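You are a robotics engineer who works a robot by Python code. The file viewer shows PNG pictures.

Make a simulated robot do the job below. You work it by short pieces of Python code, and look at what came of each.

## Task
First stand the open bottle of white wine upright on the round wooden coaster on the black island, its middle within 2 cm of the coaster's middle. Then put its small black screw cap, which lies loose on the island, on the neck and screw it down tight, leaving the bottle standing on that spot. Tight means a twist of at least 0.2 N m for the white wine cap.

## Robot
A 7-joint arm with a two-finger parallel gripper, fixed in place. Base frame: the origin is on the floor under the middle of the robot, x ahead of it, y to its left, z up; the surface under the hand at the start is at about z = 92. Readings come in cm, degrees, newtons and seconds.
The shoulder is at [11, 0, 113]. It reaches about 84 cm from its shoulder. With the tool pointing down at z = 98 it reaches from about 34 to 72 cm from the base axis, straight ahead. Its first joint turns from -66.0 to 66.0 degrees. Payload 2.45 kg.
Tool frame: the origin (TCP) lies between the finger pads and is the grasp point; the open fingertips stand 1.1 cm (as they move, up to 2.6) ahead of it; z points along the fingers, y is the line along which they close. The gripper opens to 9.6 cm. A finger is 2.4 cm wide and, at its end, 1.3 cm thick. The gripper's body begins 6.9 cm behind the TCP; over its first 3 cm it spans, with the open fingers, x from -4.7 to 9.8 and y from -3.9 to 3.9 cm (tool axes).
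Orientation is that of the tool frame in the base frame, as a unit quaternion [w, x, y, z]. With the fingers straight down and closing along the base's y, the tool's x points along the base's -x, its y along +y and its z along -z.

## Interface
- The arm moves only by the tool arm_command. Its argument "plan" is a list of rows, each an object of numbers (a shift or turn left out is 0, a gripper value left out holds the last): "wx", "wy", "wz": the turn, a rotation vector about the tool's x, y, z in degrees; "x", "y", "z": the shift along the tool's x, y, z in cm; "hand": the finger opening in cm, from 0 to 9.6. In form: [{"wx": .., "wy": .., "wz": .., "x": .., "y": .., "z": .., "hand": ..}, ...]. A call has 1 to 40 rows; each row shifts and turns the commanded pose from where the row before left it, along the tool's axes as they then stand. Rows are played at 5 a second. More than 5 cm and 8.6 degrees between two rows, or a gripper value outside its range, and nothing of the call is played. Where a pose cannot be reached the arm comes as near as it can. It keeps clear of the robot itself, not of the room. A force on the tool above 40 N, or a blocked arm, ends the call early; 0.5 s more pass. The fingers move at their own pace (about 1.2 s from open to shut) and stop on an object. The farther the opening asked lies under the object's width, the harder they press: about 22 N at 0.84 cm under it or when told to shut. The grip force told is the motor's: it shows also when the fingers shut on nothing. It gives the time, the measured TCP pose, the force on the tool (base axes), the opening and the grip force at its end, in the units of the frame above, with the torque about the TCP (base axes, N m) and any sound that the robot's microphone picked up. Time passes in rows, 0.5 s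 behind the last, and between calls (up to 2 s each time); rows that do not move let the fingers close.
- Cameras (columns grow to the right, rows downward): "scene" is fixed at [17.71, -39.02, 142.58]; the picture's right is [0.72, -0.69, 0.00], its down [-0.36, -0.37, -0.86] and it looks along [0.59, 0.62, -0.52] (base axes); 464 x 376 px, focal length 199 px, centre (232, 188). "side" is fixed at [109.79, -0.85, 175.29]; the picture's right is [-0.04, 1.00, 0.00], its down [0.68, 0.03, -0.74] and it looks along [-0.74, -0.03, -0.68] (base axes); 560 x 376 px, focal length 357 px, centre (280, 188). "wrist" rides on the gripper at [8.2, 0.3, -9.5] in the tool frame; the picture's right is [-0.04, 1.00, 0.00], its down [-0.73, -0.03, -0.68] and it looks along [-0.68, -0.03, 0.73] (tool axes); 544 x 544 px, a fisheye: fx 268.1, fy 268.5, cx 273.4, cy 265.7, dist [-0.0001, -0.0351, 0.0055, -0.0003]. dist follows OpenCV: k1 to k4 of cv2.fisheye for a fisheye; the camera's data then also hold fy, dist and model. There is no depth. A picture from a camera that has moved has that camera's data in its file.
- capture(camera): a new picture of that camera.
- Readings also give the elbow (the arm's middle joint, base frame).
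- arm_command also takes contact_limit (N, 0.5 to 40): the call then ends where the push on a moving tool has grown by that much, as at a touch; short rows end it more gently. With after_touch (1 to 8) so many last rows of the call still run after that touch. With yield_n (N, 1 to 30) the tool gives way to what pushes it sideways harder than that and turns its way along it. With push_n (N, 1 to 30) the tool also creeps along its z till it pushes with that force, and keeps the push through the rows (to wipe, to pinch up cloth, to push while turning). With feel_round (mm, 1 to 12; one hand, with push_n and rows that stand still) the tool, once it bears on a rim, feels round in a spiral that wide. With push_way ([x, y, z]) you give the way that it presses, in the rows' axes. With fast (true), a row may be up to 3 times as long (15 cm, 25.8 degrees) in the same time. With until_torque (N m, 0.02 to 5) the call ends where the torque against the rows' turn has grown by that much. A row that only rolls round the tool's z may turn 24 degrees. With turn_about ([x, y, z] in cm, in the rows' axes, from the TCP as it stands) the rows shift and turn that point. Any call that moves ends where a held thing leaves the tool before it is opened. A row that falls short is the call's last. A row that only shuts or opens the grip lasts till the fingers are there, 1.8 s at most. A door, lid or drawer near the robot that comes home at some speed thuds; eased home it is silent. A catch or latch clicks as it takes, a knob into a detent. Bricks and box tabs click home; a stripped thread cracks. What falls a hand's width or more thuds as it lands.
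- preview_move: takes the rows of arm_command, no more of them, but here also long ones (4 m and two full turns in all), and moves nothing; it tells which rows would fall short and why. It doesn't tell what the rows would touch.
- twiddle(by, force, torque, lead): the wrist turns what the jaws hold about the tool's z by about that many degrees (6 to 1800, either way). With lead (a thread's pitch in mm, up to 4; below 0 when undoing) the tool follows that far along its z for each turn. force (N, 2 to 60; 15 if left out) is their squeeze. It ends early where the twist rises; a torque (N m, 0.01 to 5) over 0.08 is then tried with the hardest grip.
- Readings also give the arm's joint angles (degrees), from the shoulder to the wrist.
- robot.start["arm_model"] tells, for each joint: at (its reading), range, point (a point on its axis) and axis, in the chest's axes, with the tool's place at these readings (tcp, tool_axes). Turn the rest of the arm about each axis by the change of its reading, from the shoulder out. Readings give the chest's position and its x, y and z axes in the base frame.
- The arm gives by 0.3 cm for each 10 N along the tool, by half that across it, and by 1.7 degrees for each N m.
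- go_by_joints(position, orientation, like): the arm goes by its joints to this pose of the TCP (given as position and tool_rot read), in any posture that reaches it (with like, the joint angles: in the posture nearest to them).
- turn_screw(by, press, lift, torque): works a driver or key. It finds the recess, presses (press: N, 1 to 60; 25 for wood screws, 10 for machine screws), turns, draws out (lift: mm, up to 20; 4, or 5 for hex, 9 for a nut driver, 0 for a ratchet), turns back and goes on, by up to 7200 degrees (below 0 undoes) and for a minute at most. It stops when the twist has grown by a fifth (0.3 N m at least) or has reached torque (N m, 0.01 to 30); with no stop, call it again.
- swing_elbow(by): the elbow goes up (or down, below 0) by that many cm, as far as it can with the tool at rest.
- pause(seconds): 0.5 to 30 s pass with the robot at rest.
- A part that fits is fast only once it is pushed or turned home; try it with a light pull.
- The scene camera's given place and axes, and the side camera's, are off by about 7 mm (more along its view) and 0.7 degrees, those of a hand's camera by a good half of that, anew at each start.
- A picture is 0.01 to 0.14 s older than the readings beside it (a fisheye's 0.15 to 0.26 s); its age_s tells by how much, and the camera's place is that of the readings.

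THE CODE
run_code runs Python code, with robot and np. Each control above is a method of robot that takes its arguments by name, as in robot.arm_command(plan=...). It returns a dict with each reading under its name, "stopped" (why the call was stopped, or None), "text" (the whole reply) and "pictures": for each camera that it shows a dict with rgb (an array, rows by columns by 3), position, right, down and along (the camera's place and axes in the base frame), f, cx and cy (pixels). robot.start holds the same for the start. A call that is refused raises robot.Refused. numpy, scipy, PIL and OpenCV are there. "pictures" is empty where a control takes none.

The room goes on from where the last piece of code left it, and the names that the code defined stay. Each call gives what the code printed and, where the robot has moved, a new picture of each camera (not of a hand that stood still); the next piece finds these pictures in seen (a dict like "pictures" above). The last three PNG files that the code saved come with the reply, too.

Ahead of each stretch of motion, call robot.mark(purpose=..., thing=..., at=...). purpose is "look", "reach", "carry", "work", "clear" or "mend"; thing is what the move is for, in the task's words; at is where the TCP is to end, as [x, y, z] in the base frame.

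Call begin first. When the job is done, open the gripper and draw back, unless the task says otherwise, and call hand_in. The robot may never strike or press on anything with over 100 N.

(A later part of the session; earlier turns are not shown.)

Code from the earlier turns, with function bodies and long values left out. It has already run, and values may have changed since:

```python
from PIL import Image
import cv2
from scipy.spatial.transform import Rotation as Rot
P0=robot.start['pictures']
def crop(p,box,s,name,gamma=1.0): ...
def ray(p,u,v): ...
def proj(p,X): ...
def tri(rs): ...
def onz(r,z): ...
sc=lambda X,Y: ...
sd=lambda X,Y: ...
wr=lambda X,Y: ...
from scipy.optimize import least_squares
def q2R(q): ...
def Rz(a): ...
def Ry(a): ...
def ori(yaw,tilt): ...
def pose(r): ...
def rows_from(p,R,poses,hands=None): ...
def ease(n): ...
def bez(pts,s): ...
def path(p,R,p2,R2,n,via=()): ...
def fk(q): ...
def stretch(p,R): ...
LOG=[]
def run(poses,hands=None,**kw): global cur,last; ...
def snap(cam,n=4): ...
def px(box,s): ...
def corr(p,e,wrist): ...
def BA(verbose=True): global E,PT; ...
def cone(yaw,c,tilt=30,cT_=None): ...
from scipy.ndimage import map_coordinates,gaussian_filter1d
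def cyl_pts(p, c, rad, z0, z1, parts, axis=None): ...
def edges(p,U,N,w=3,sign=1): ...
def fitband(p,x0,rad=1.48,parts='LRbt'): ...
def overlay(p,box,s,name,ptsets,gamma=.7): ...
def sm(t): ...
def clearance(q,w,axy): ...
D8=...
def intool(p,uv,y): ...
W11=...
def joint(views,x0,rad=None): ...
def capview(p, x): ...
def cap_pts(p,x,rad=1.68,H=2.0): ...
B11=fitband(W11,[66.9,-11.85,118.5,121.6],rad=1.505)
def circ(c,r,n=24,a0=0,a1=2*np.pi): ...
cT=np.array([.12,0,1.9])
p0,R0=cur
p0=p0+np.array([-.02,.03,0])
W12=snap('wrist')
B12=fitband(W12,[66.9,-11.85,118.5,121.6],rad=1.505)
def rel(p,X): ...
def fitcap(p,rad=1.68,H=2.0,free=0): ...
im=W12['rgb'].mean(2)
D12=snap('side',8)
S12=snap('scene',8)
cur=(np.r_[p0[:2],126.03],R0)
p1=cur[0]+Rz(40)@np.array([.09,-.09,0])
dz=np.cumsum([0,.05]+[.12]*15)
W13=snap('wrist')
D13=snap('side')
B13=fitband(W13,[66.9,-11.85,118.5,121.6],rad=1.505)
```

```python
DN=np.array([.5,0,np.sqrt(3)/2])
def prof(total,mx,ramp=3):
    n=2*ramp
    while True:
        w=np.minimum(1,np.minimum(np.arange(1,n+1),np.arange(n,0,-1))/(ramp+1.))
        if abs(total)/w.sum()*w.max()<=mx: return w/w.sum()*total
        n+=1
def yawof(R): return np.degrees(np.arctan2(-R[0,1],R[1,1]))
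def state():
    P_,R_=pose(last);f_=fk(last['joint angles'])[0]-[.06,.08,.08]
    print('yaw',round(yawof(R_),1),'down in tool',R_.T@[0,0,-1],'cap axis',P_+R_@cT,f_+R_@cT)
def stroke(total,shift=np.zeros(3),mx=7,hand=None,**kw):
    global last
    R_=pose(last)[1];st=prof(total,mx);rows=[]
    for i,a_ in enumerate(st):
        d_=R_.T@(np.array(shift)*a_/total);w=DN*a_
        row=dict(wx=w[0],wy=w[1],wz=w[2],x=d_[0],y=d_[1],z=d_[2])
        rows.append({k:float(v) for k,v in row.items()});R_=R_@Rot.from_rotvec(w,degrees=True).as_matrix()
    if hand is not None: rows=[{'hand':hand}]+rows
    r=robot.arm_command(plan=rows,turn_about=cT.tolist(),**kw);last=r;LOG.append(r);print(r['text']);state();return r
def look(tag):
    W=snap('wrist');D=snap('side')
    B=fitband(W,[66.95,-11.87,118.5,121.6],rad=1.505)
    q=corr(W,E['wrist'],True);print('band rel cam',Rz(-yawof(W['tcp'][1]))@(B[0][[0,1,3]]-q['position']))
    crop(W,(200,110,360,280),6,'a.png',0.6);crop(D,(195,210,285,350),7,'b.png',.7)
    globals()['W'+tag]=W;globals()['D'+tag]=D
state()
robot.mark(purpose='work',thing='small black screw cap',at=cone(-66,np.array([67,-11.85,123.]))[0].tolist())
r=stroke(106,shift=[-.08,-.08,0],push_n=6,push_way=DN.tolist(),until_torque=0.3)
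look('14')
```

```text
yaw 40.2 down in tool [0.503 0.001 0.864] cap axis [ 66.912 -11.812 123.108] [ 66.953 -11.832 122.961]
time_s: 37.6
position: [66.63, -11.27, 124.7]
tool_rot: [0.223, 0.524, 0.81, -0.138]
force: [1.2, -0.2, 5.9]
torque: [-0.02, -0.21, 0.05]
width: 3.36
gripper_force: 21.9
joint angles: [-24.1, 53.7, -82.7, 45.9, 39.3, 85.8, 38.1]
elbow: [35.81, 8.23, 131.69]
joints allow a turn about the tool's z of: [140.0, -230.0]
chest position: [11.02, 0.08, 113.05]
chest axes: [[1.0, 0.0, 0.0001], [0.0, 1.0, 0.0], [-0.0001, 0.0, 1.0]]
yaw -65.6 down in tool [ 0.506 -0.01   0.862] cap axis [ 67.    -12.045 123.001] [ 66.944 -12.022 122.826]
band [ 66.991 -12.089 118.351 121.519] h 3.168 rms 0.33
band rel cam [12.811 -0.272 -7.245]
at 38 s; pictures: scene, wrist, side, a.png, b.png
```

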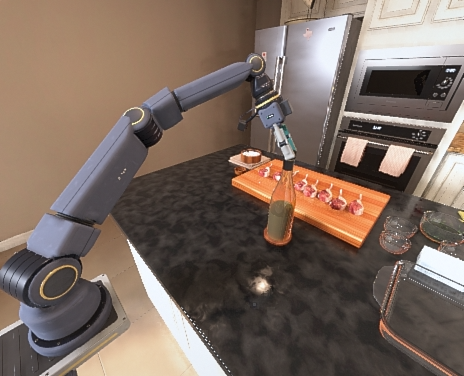

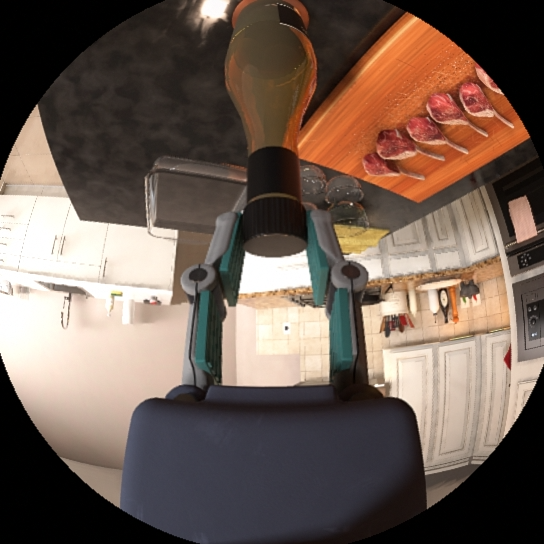

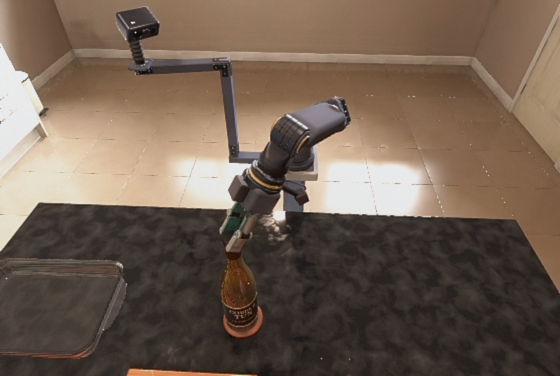

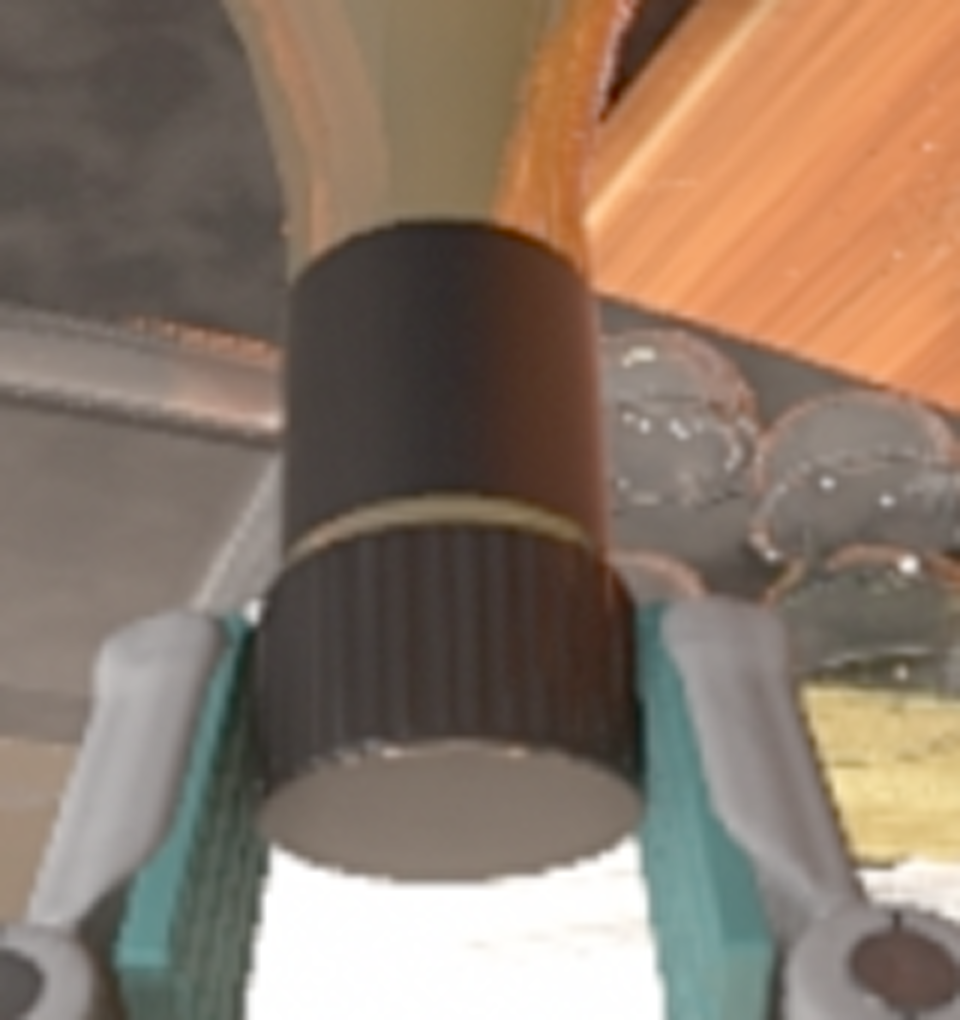

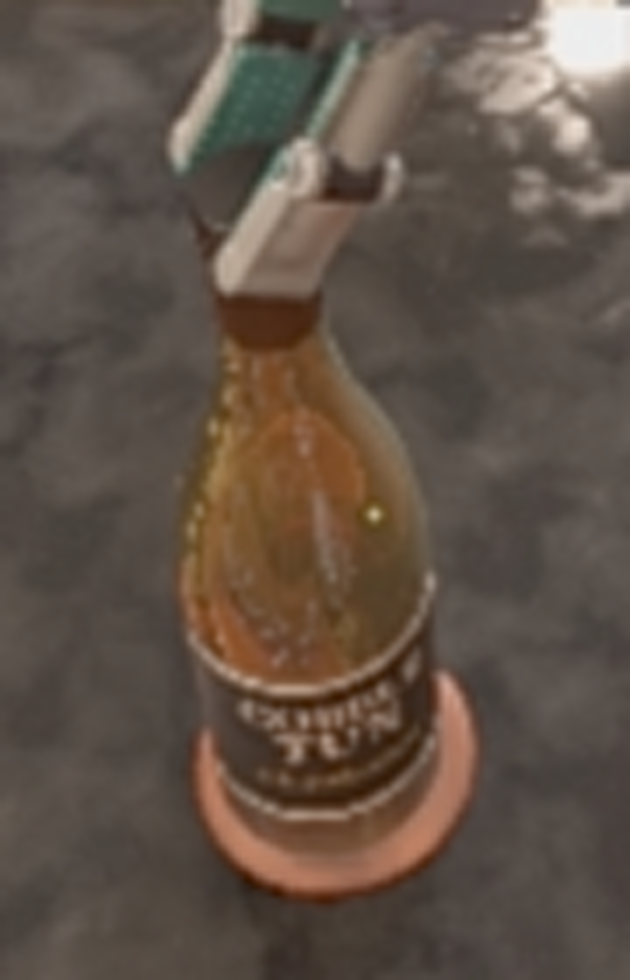

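```python
robot.mark(purpose='work',thing='small black screw cap',at=cone(47,np.array([66.97,-11.87,122.45]))[0].tolist())
r=stroke(-113,shift=[0,.05,-.35],mx=8.4,hand=4.8)
cT=cT-.5*DN
look('15')
```

```text
time_s: 42.5
position: [66.37, -12.59, 123.88]
tool_rot: [0.239, -0.384, 0.886, 0.1]
force: [0.3, 0.4, 0.7]
torque: [0.03, 0.02, 0.01]
width: 4.77
gripper_force: 0.1
joint angles: [8.5, 43.8, -39.5, 41.6, 56.1, 94.4, -76.9]
elbow: [34.09, -5.11, 134.91]
joints allow a turn about the tool's z of: [250.0, -100.0]
chest position: [11.03, 0.08, 113.05]
chest axes: [[1.0, 0.0, 0.0], [0.0, 1.0, 0.0], [0.0, 0.0, 1.0]]
yaw 46.8 down in tool [0.501 0.006 0.866] cap axis [ 66.958 -11.98  122.175] [ 66.939 -11.928 122.216]
band [ 66.941 -11.904 118.501 121.614] h 3.113 rms 0.42
band rel cam [12.651 -0.267 -6.52 ]
at 42 s; pictures: scene, wrist, side, a.png, b.png
```

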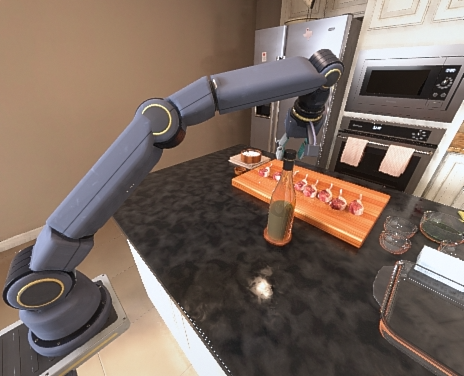

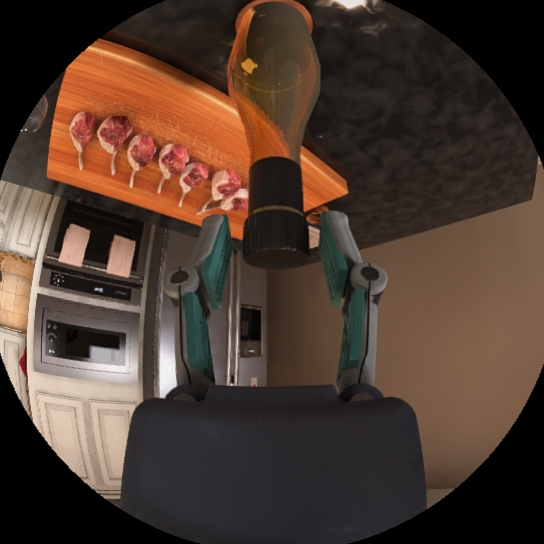

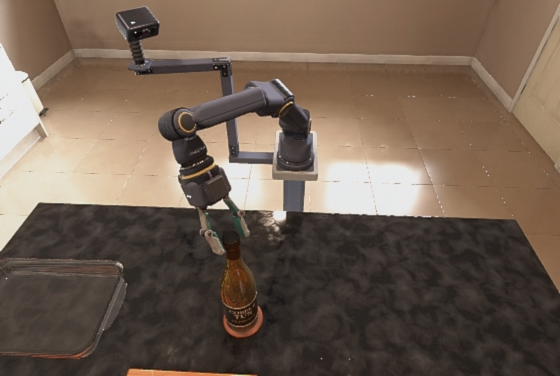

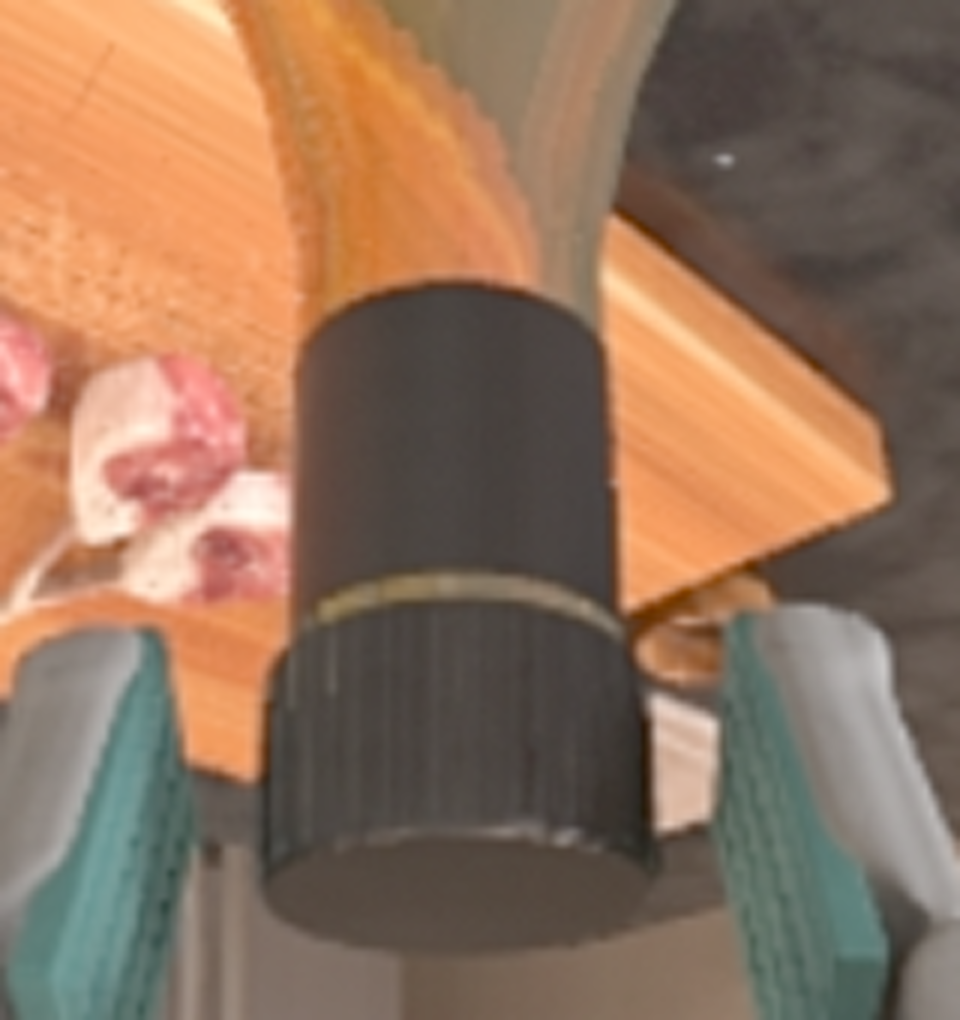

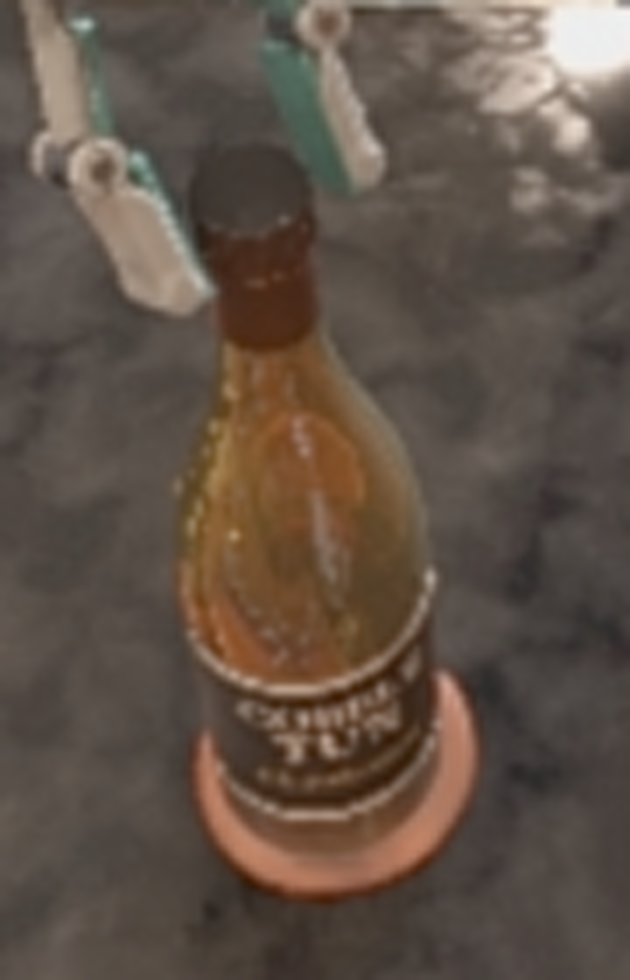

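```python
robot.mark(purpose='work',thing='small black screw cap',at=cone(-69,np.array([66.97,-11.87,122.1]))[0].tolist())
last=robot.arm_command(plan=[{'hand':0}]);print(last['width'],last['force'],last['torque'])
r=stroke(116,shift=[0.02,.06,0],push_n=8,push_way=DN.tolist(),until_torque=0.3)
look('16')
```

```text
3.31 [-0.8, 0.7, -0.5] [-0.01, -0.01, -0.01]
time_s: 47.8
position: [66.5, -11.09, 123.9]
tool_rot: [0.217, 0.546, 0.795, -0.15]
force: [0.7, -1.5, 8.3]
torque: [-0.15, 0.24, 0.03]
width: 3.31
gripper_force: 21.9
joint angles: [-23.4, 52.4, -75.9, 45.1, 31.8, 85.2, 44.0]
elbow: [35.88, 7.86, 132.37]
joints allow a turn about the tool's z of: [130.0, -230.0]
chest position: [11.02, 0.08, 113.05]
chest axes: [[1.0, 0.0, 0.0001], [0.0, 1.0, 0.0], [-0.0001, 0.0, 1.0]]
yaw -69.0 down in tool [0.509 0.002 0.861] cap axis [ 66.806 -11.892 122.703] [ 66.832 -11.929 122.602]
band [ 66.968 -12.059 118.414 121.531] h 3.117 rms 0.37
band rel cam [12.907 -0.293 -6.383]
at 48 s; pictures: scene, wrist, side, a.png, b.png
```

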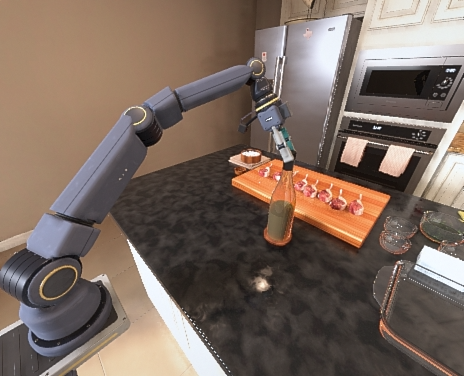

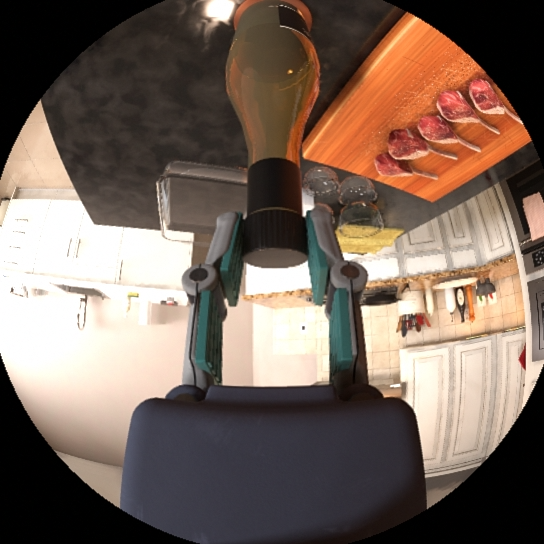

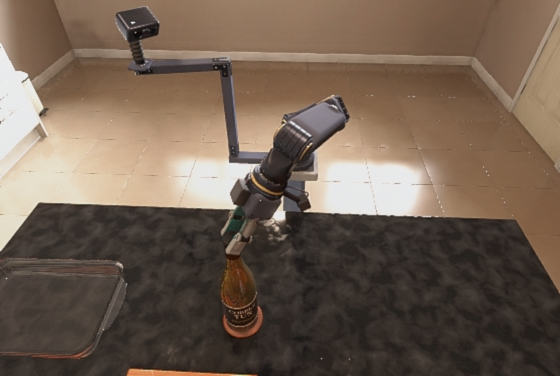

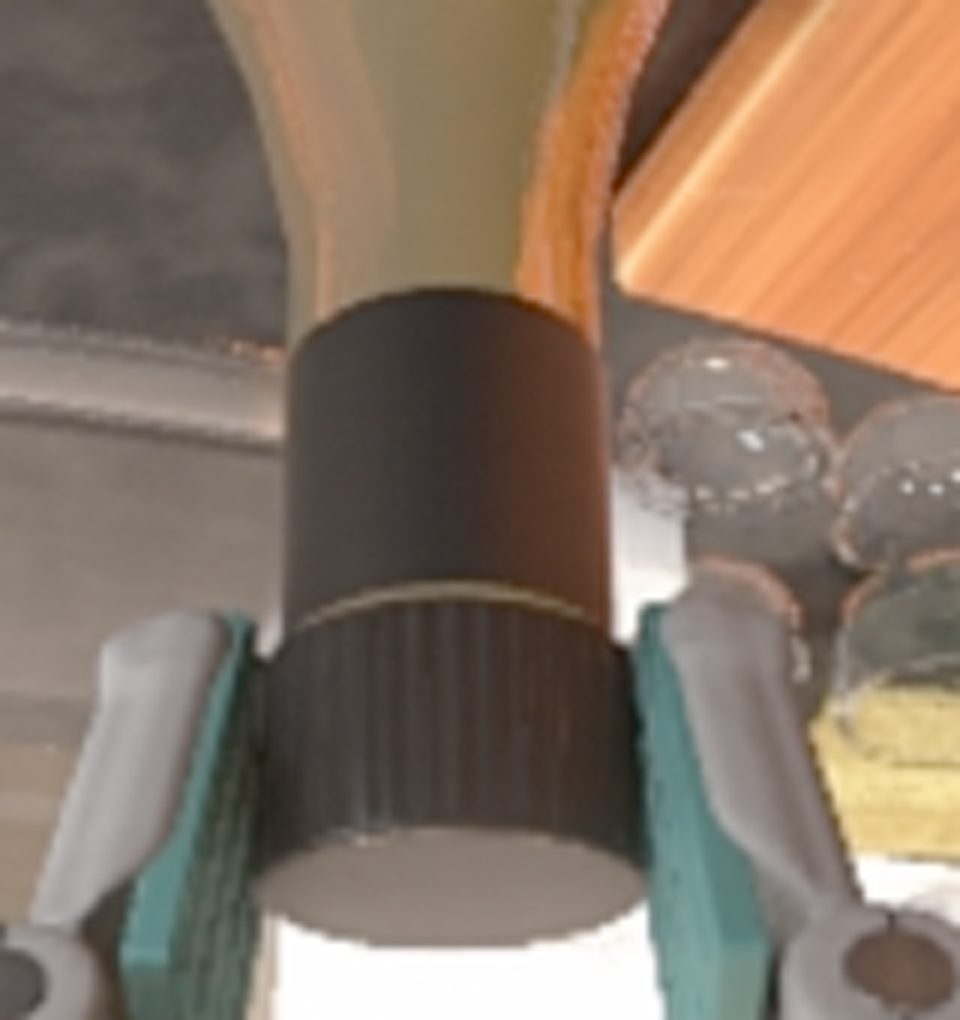

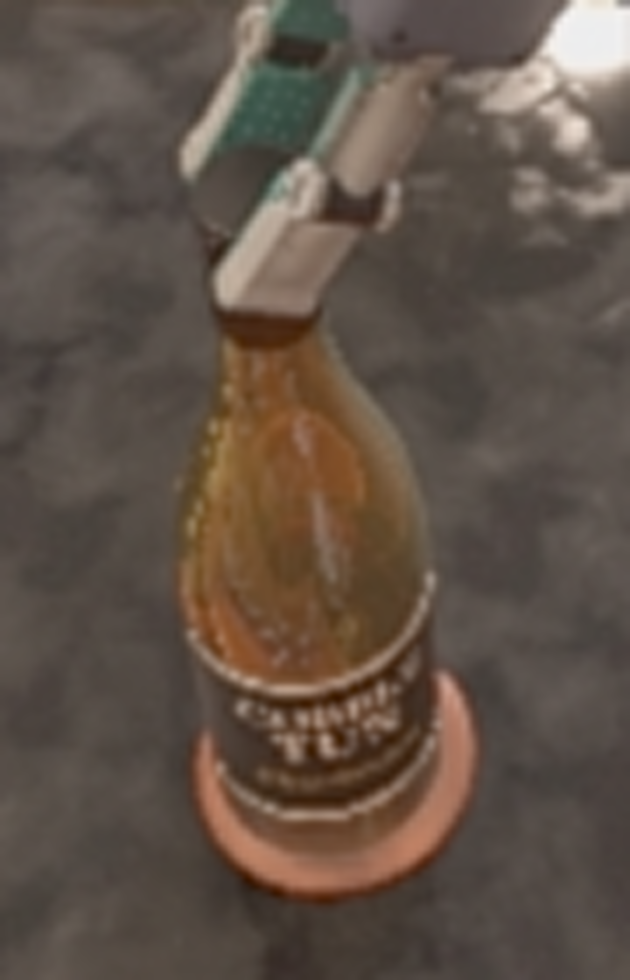

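```python
robot.mark(purpose='work',thing='small black screw cap',at=cone(47,np.array([66.97,-11.87,122.2]))[0].tolist())
r=stroke(-116,shift=[-.02,-.04,.5],mx=8.4,hand=4.8)
look('17')
```

```text
time_s: 52.7
position: [66.39, -12.58, 123.95]
tool_rot: [0.24, -0.384, 0.886, 0.102]
force: [-0.3, -0.9, -0.5]
torque: [0.04, -0.01, 0.0]
width: 4.84
gripper_force: 0.0
joint angles: [11.2, 42.5, -31.6, 41.9, 50.6, 92.5, -75.8]
elbow: [34.22, -5.96, 135.33]
joints allow a turn about the tool's z of: [250.0, -100.0]
chest position: [11.03, 0.08, 113.05]
chest axes: [[1.0, 0.0, 0.0], [0.0, 1.0, 0.0], [0.0, 0.0, 1.0]]
yaw 46.8 down in tool [0.503 0.004 0.864] cap axis [ 66.975 -11.963 122.748] [ 66.907 -11.948 122.668]
band [ 66.948 -11.854 118.651 121.714] h 3.064 rms 0.41
band rel cam [12.742 -0.227 -6.42 ]
at 53 s; pictures: scene, wrist, side, a.png, b.png
```

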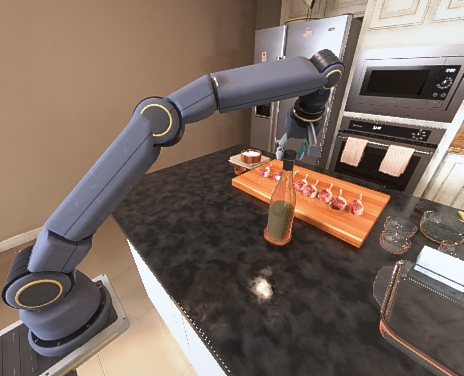

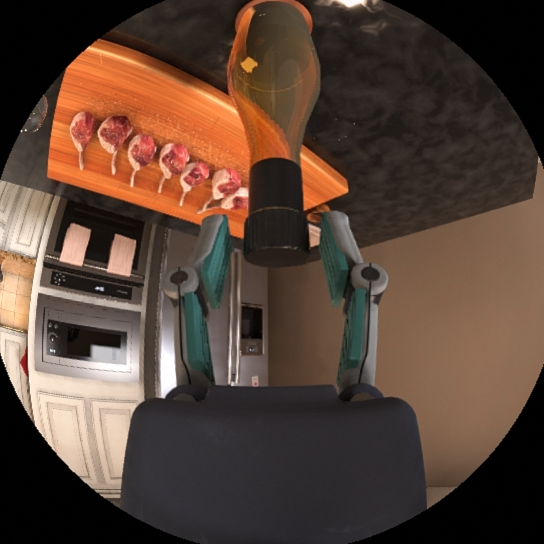

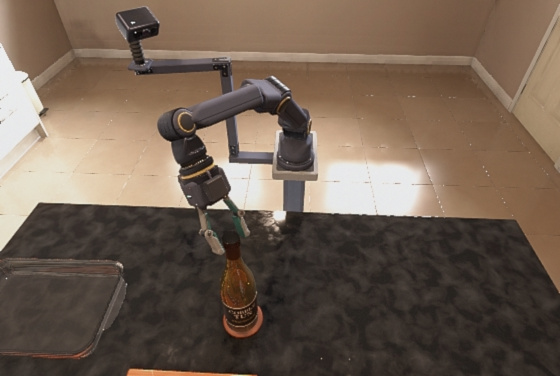

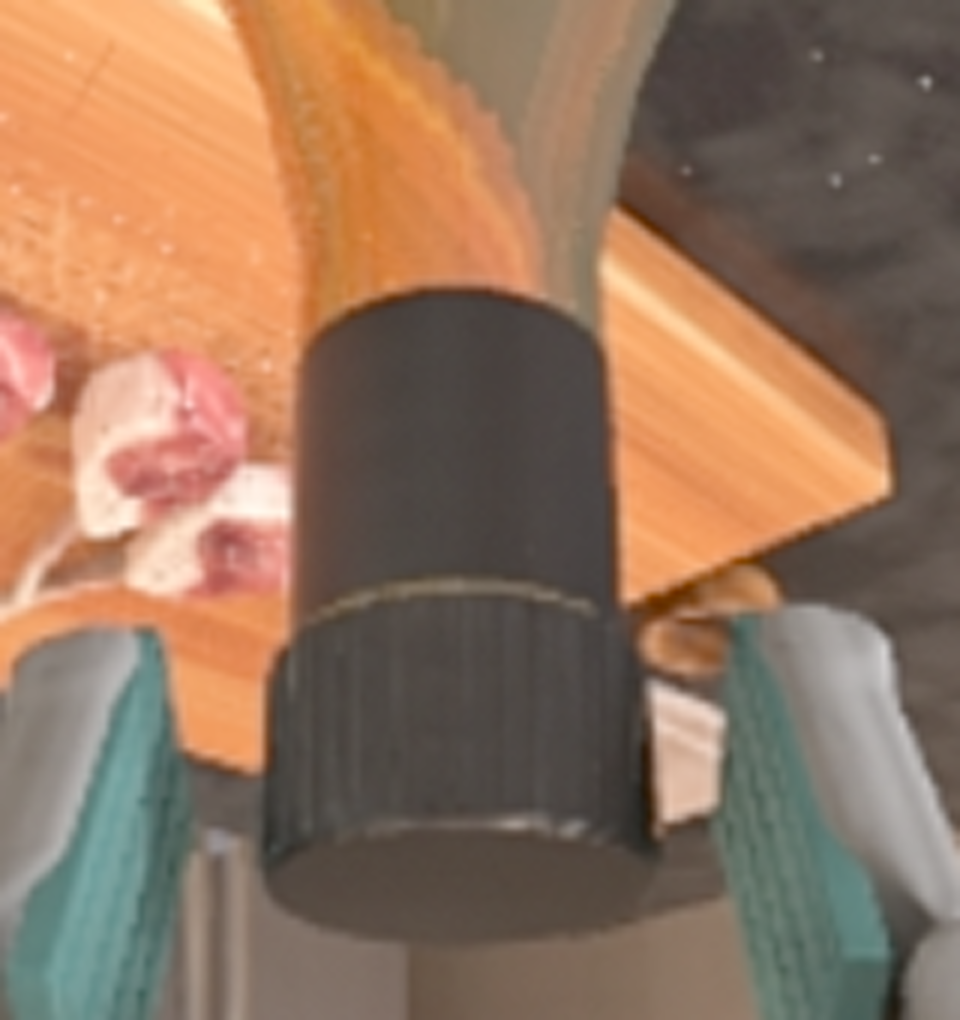

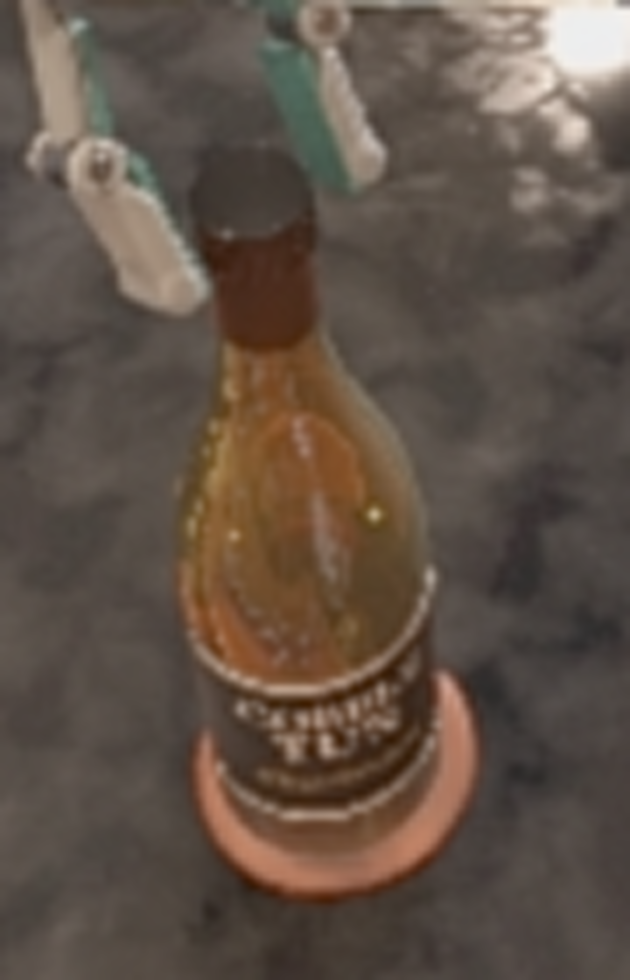

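```python
robot.mark(purpose='work',thing='small black screw cap',at=cone(-69,np.array([66.97,-11.87,122.5]))[0].tolist())
last=robot.arm_command(plan=[{'hand':0}]);print(last['width'],last['force'],last['torque'])
r=stroke(116,shift=[0.12,0,0],mx=5.5,push_n=13,push_way=DN.tolist(),until_torque=0.3)
look('18')
```

```text
3.37 [-0.1, 0.5, -0.2] [0.02, -0.01, -0.01]
time_s: 56.6
position: [66.13, -11.98, 123.88]
tool_rot: [0.266, -0.04, 0.963, 0.007]
force: [-0.7, 0.4, 1.4]
torque: [-0.08, 0.06, -0.04]
width: 3.37
gripper_force: 21.6
joint angles: [-10.8, 29.7, -45.0, 68.3, 39.0, 64.6, -39.1]
elbow: [28.99, 1.43, 140.2]
joints allow a turn about the tool's z of: [220.0, -140.0]
chest position: [11.03, 0.08, 113.05]
chest axes: [[1.0, 0.0, 0.0], [0.0, 1.0, 0.0], [0.0, 0.0, 1.0]]
stopped in row 11: the torque grew by the amount asked; the commanded pose is now the measured one
yaw 4.6 down in tool [0.513 0.008 0.858] cap axis [ 66.992 -11.919 122.687] [ 66.852 -12.009 122.685]
band [ 66.976 -11.842 118.708 121.792] h 3.084 rms 0.51
band rel cam [12.798 -0.367 -6.252]
at 57 s; pictures: scene, wrist, side, a.png, b.png
```

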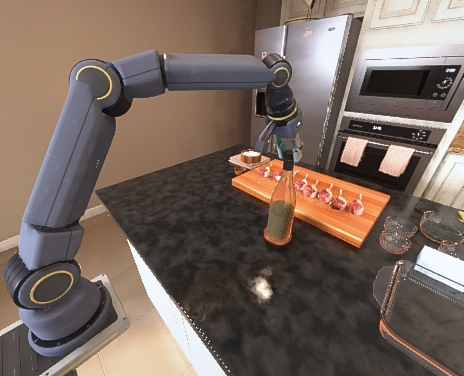

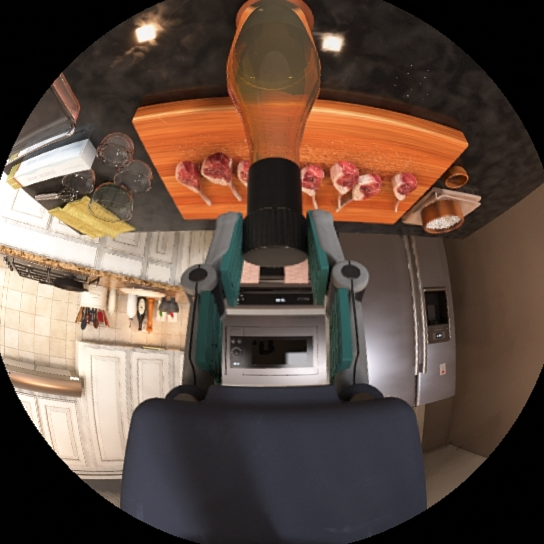

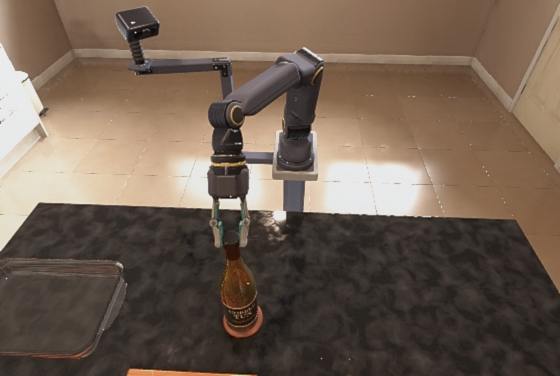

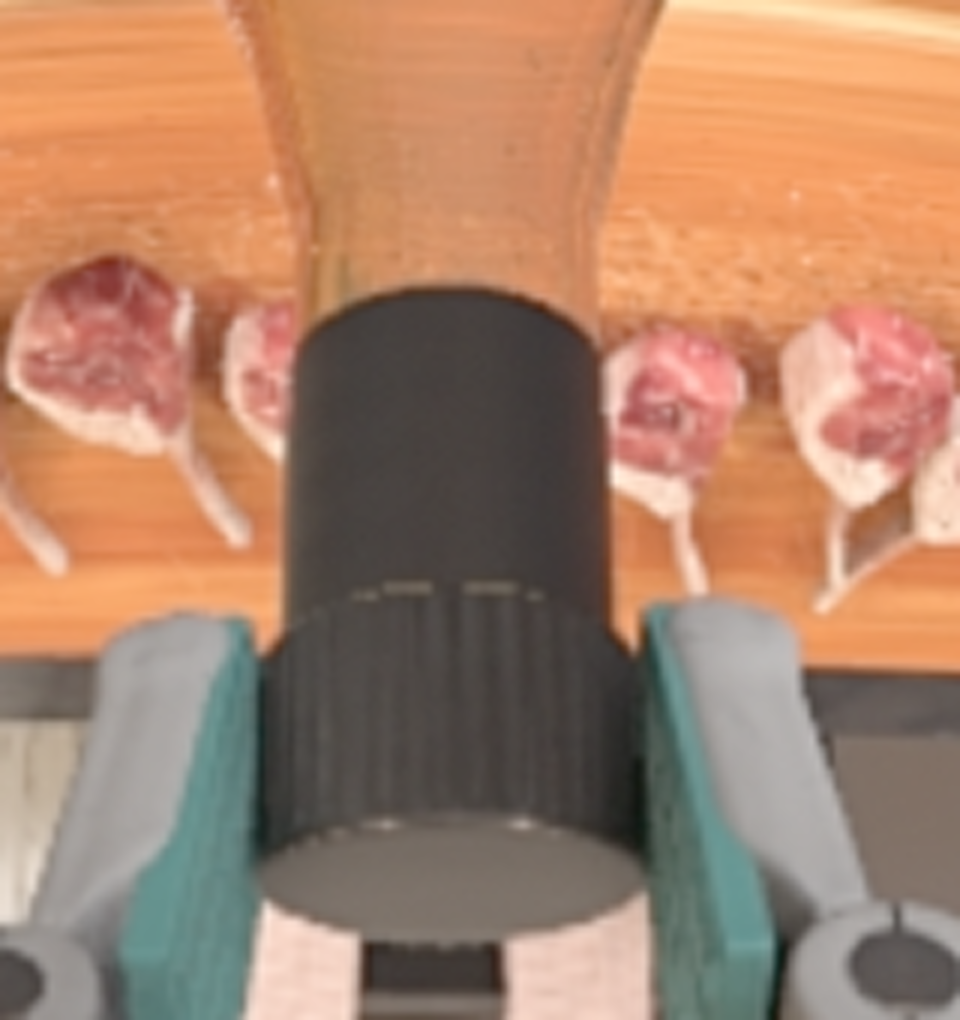

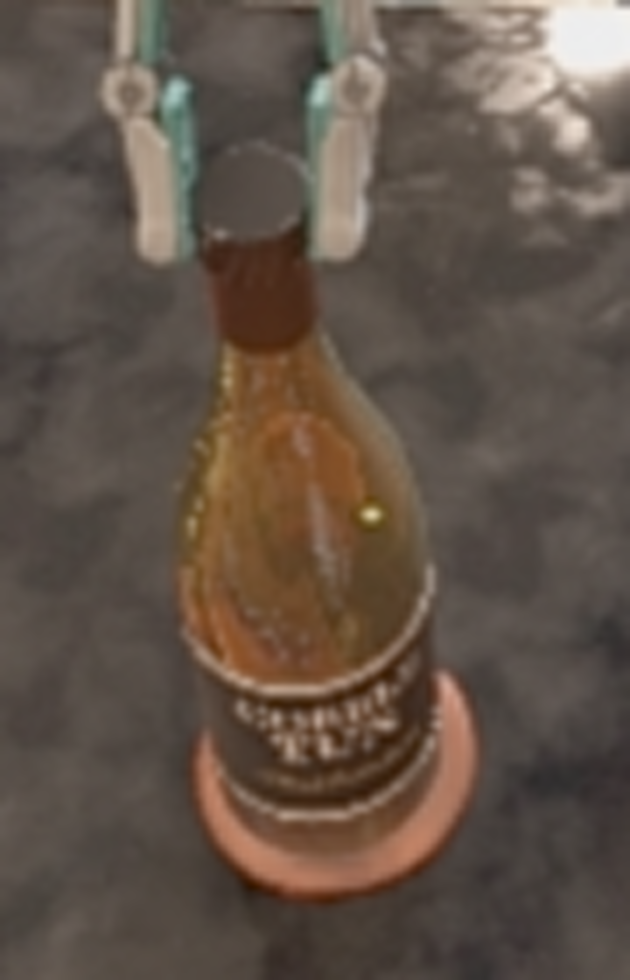

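```python
P_,R_=pose(last);dn=R_.T@np.array([0,0,-1.])
robot.mark(purpose='work',thing='small black screw cap',at=P_.tolist())
rows=[{k:float(v) for k,v in zip(('wx','wy','wz'),dn*a_)} for a_ in [.1]*4+[.5]*16]
last=robot.arm_command(plan=rows,turn_about=cT.tolist(),push_n=13,push_way=dn.tolist(),until_torque=0.33);LOG.append(last)
print(last['text']);state();look('19')
```

```text
time_s: 63.1
position: [66.06, -11.88, 123.87]
tool_rot: [0.273, 0.023, 0.962, -0.012]
force: [0.5, 1.2, 12.9]
torque: [0.05, -0.1, 0.2]
width: 3.37
gripper_force: 22.4
joint angles: [-15.3, 29.1, -48.0, 70.9, 36.2, 60.4, -30.7]
elbow: [28.33, 2.85, 140.27]
joints allow a turn about the tool's z of: [210.0, -160.0]
chest position: [11.01, 0.09, 113.05]
chest axes: [[1.0, 0.0, 0.0002], [0.0, 1.0, -0.0001], [-0.0002, 0.0001, 1.0]]
yaw -2.9 down in tool [0.525 0.011 0.851] cap axis [ 66.94  -11.937 122.69 ] [ 66.939 -12.    122.586]
band [ 66.896 -11.991 118.509 121.604] h 3.095 rms 0.42
band rel cam [12.903 -0.355 -6.09 ]
at 63 s; pictures: scene, wrist, side, a.png, b.png
```

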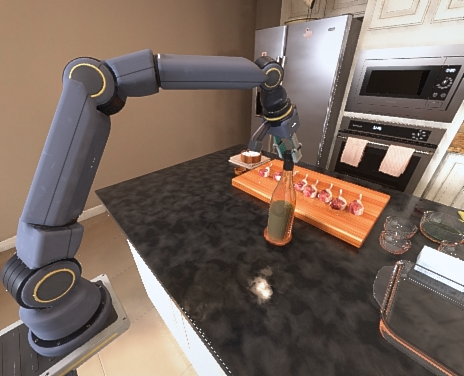

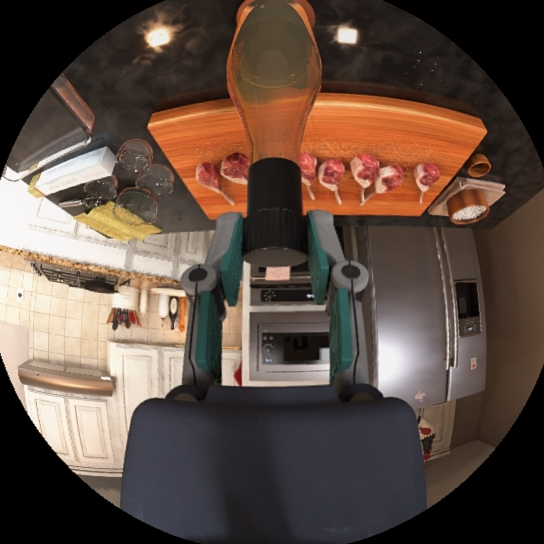

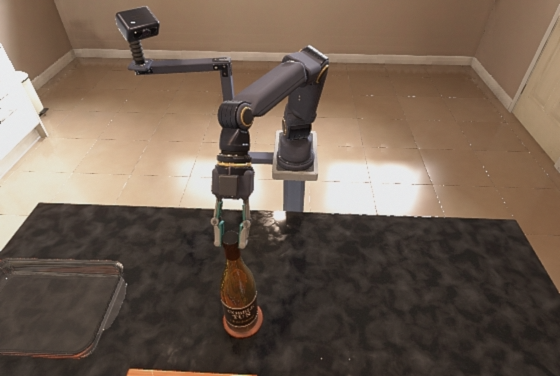

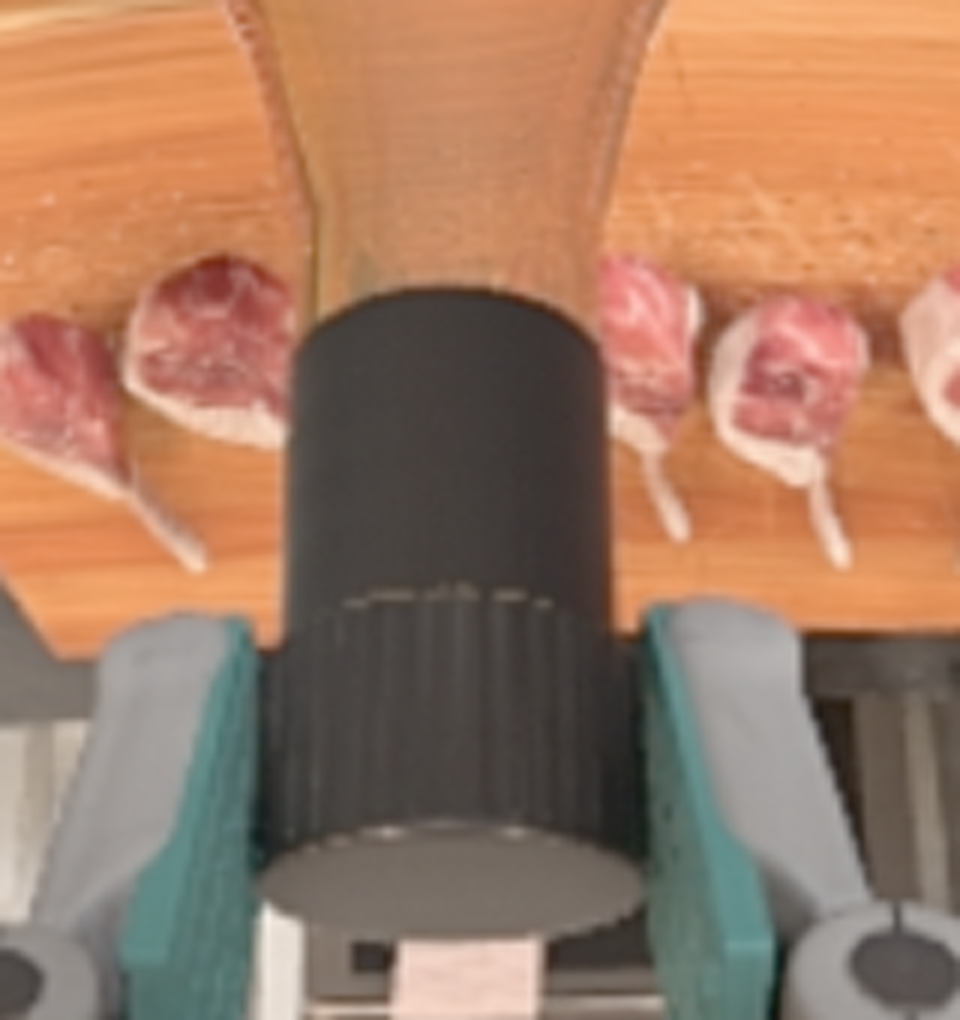

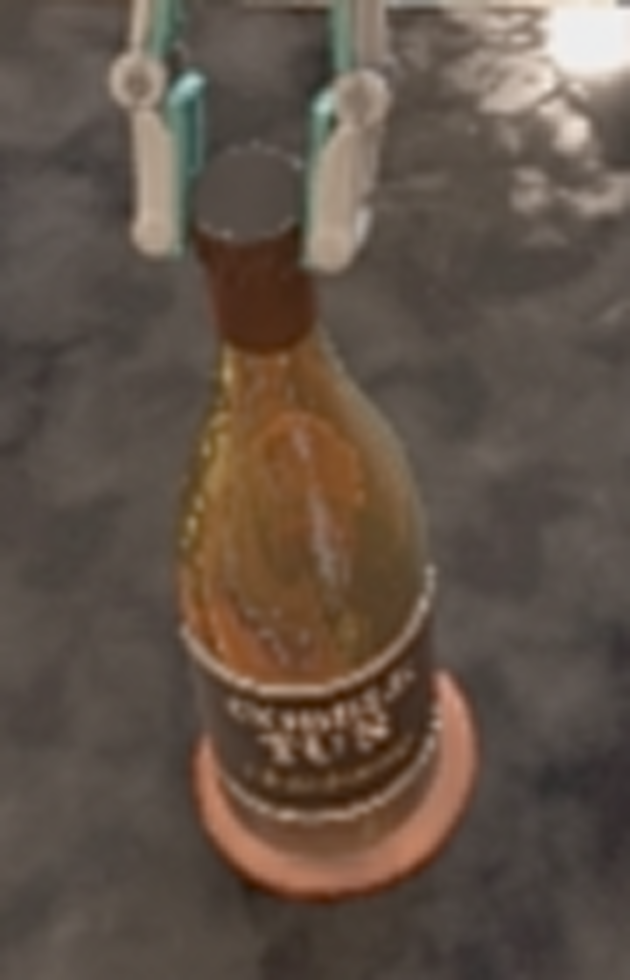

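```python
def unwrap(p,cam,rad,zs,angs,c=(66.97,-11.88)):
    q=corr(p,E[cam],cam=='wrist');A,Z=np.meshgrid(np.radians(angs),zs)
    U=proj(q,np.c_[(c[0]+rad*np.cos(A)).ravel(),(c[1]+rad*np.sin(A)).ravel(),Z.ravel()])
    return map_coordinates(np.asarray(p['rgb'],float).mean(2),[U[:,1],U[:,0]],order=3).reshape(A.shape)
def turned(pa,pb):
    zs=np.arange(97,103.5,.1);an=np.arange(-25,45,1.);A=unwrap(pa,'side',3.9,zs,an);best=[]
    for s in np.arange(-45,10,.25):
        B=unwrap(pb,'side',3.9,zs,an+s);best.append((np.corrcoef(A.ravel(),B.ravel())[0,1],s))
    return max(best)
for nm in '14 16 17 18 19'.split(): print(nm,turned(D8,globals()['D'+nm]))
ims=[]
for p in (P0['side'],D17,D18,D19):
    im=np.asarray(p['rgb'],float)[290:342,218:268];ims.append(cv2.resize(im.astype(np.uint8),None,fx=9,fy=9,interpolation=cv2.INTER_CUBIC))
Image.fromarray(np.vstack([np.hstack(ims[:2]),np.hstack(ims[2:])])).save('a.png')
ims=[cv2.resize((255*(p['rgb'][195:275,235:315]/255)**.45).astype(np.uint8),None,fx=7,fy=7,interpolation=cv2.INTER_CUBIC) for p in(W18,W19)]
Image.fromarray(np.vstack(ims)).save('b.png')
```

```text
14 (np.float64(0.9519425227657112), np.float64(-0.5))
16 (np.float64(0.9130253363691453), np.float64(-1.5))
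17 (np.float64(0.9274637081168079), np.float64(-1.5))
18 (np.float64(0.9226541860067088), np.float64(-2.25))
19 (np.float64(0.9017375136006075), np.float64(-7.75))
at 63 s; pictures: a.png, b.png
```

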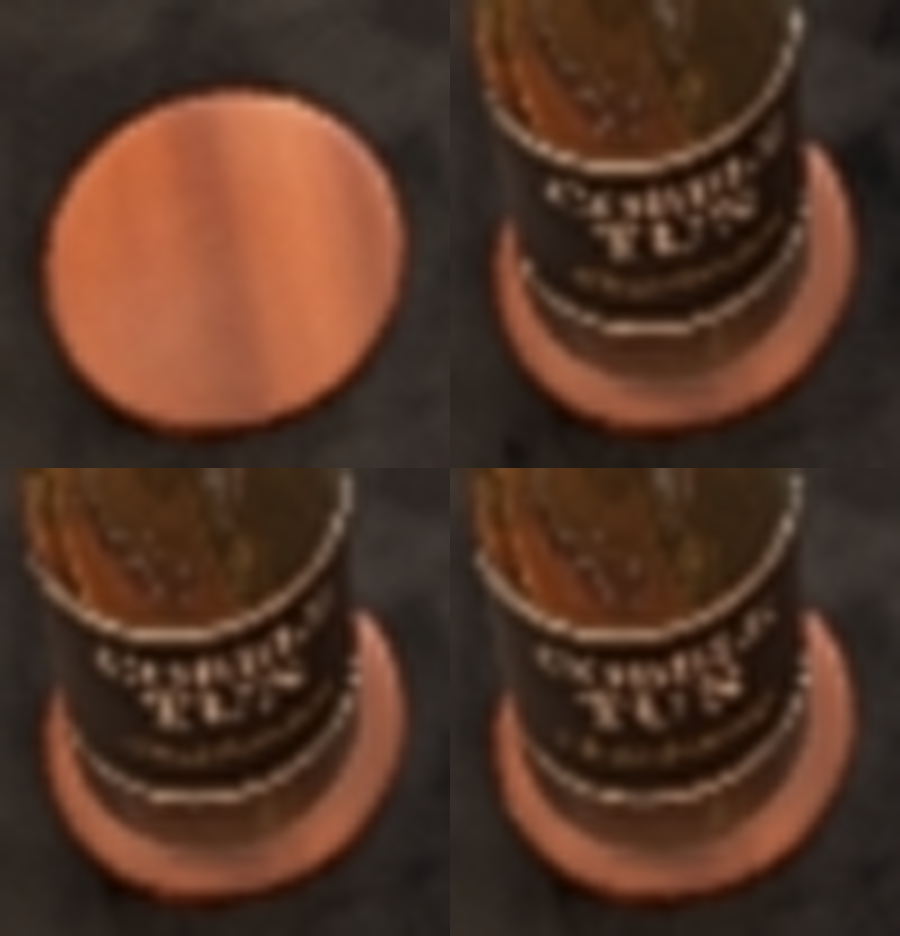

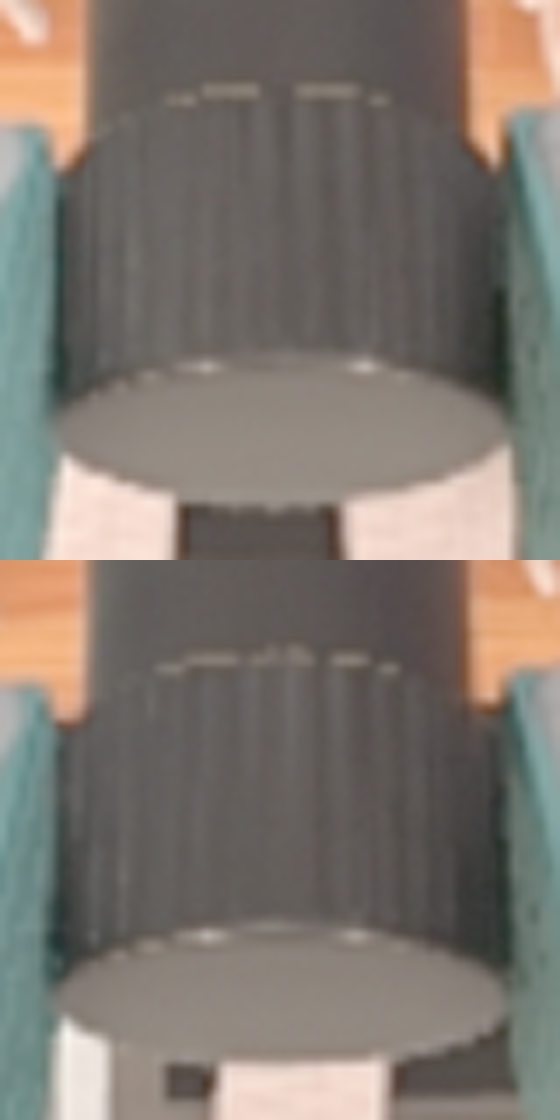

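```python
r0=robot.pause(seconds=0.5);print(r0['force'],r0['torque'])
t0=r0['torque'][2]
P_,R_=pose(r0);dn=R_.T@np.array([0,0,-1.])
robot.mark(purpose='work',thing='small black screw cap',at=P_.tolist())
rows=[{k:float(v) for k,v in zip(('wx','wy','wz'),dn*a_)} for a_ in [.1]*3+[1.]*9]
last=robot.arm_command(plan=rows,turn_about=cT.tolist(),push_n=22,push_way=dn.tolist(),until_torque=float(max(.15,.45-t0)));LOG.append(last)
print(last['text']);state();look('20');print(turned(D8,D20))
```

```text
[0.0, 1.4, 12.8] [0.1, -0.14, 0.18]
time_s: 66.3
position: [66.09, -11.82, 123.34]
tool_rot: [0.276, 0.103, 0.955, -0.033]
force: [0.5, 0.8, 21.3]
torque: [0.01, -0.14, 0.22]
width: 3.34
gripper_force: 22.2
joint angles: [-20.6, 29.7, -52.2, 73.1, 32.9, 56.9, -19.3]
elbow: [27.75, 4.06, 140.14]
joints allow a turn about the tool's z of: [200.0, -170.0]
chest position: [11.0, 0.09, 113.05]
chest axes: [[1.0, 0.0, 0.0003], [0.0, 1.0, -0.0001], [-0.0003, 0.0001, 1.0]]
yaw -12.4 down in tool [0.534 0.006 0.845] cap axis [ 66.961 -12.019 122.169] [ 66.941 -12.029 122.068]
band [ 66.971 -11.895 118.589 121.693] h 3.104 rms 0.64
band rel cam [12.956 -0.305 -5.461]
(np.float64(0.9072483504811207), np.float64(-9.75))
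at 66 s; pictures: scene, wrist, side, a.png, b.png
```

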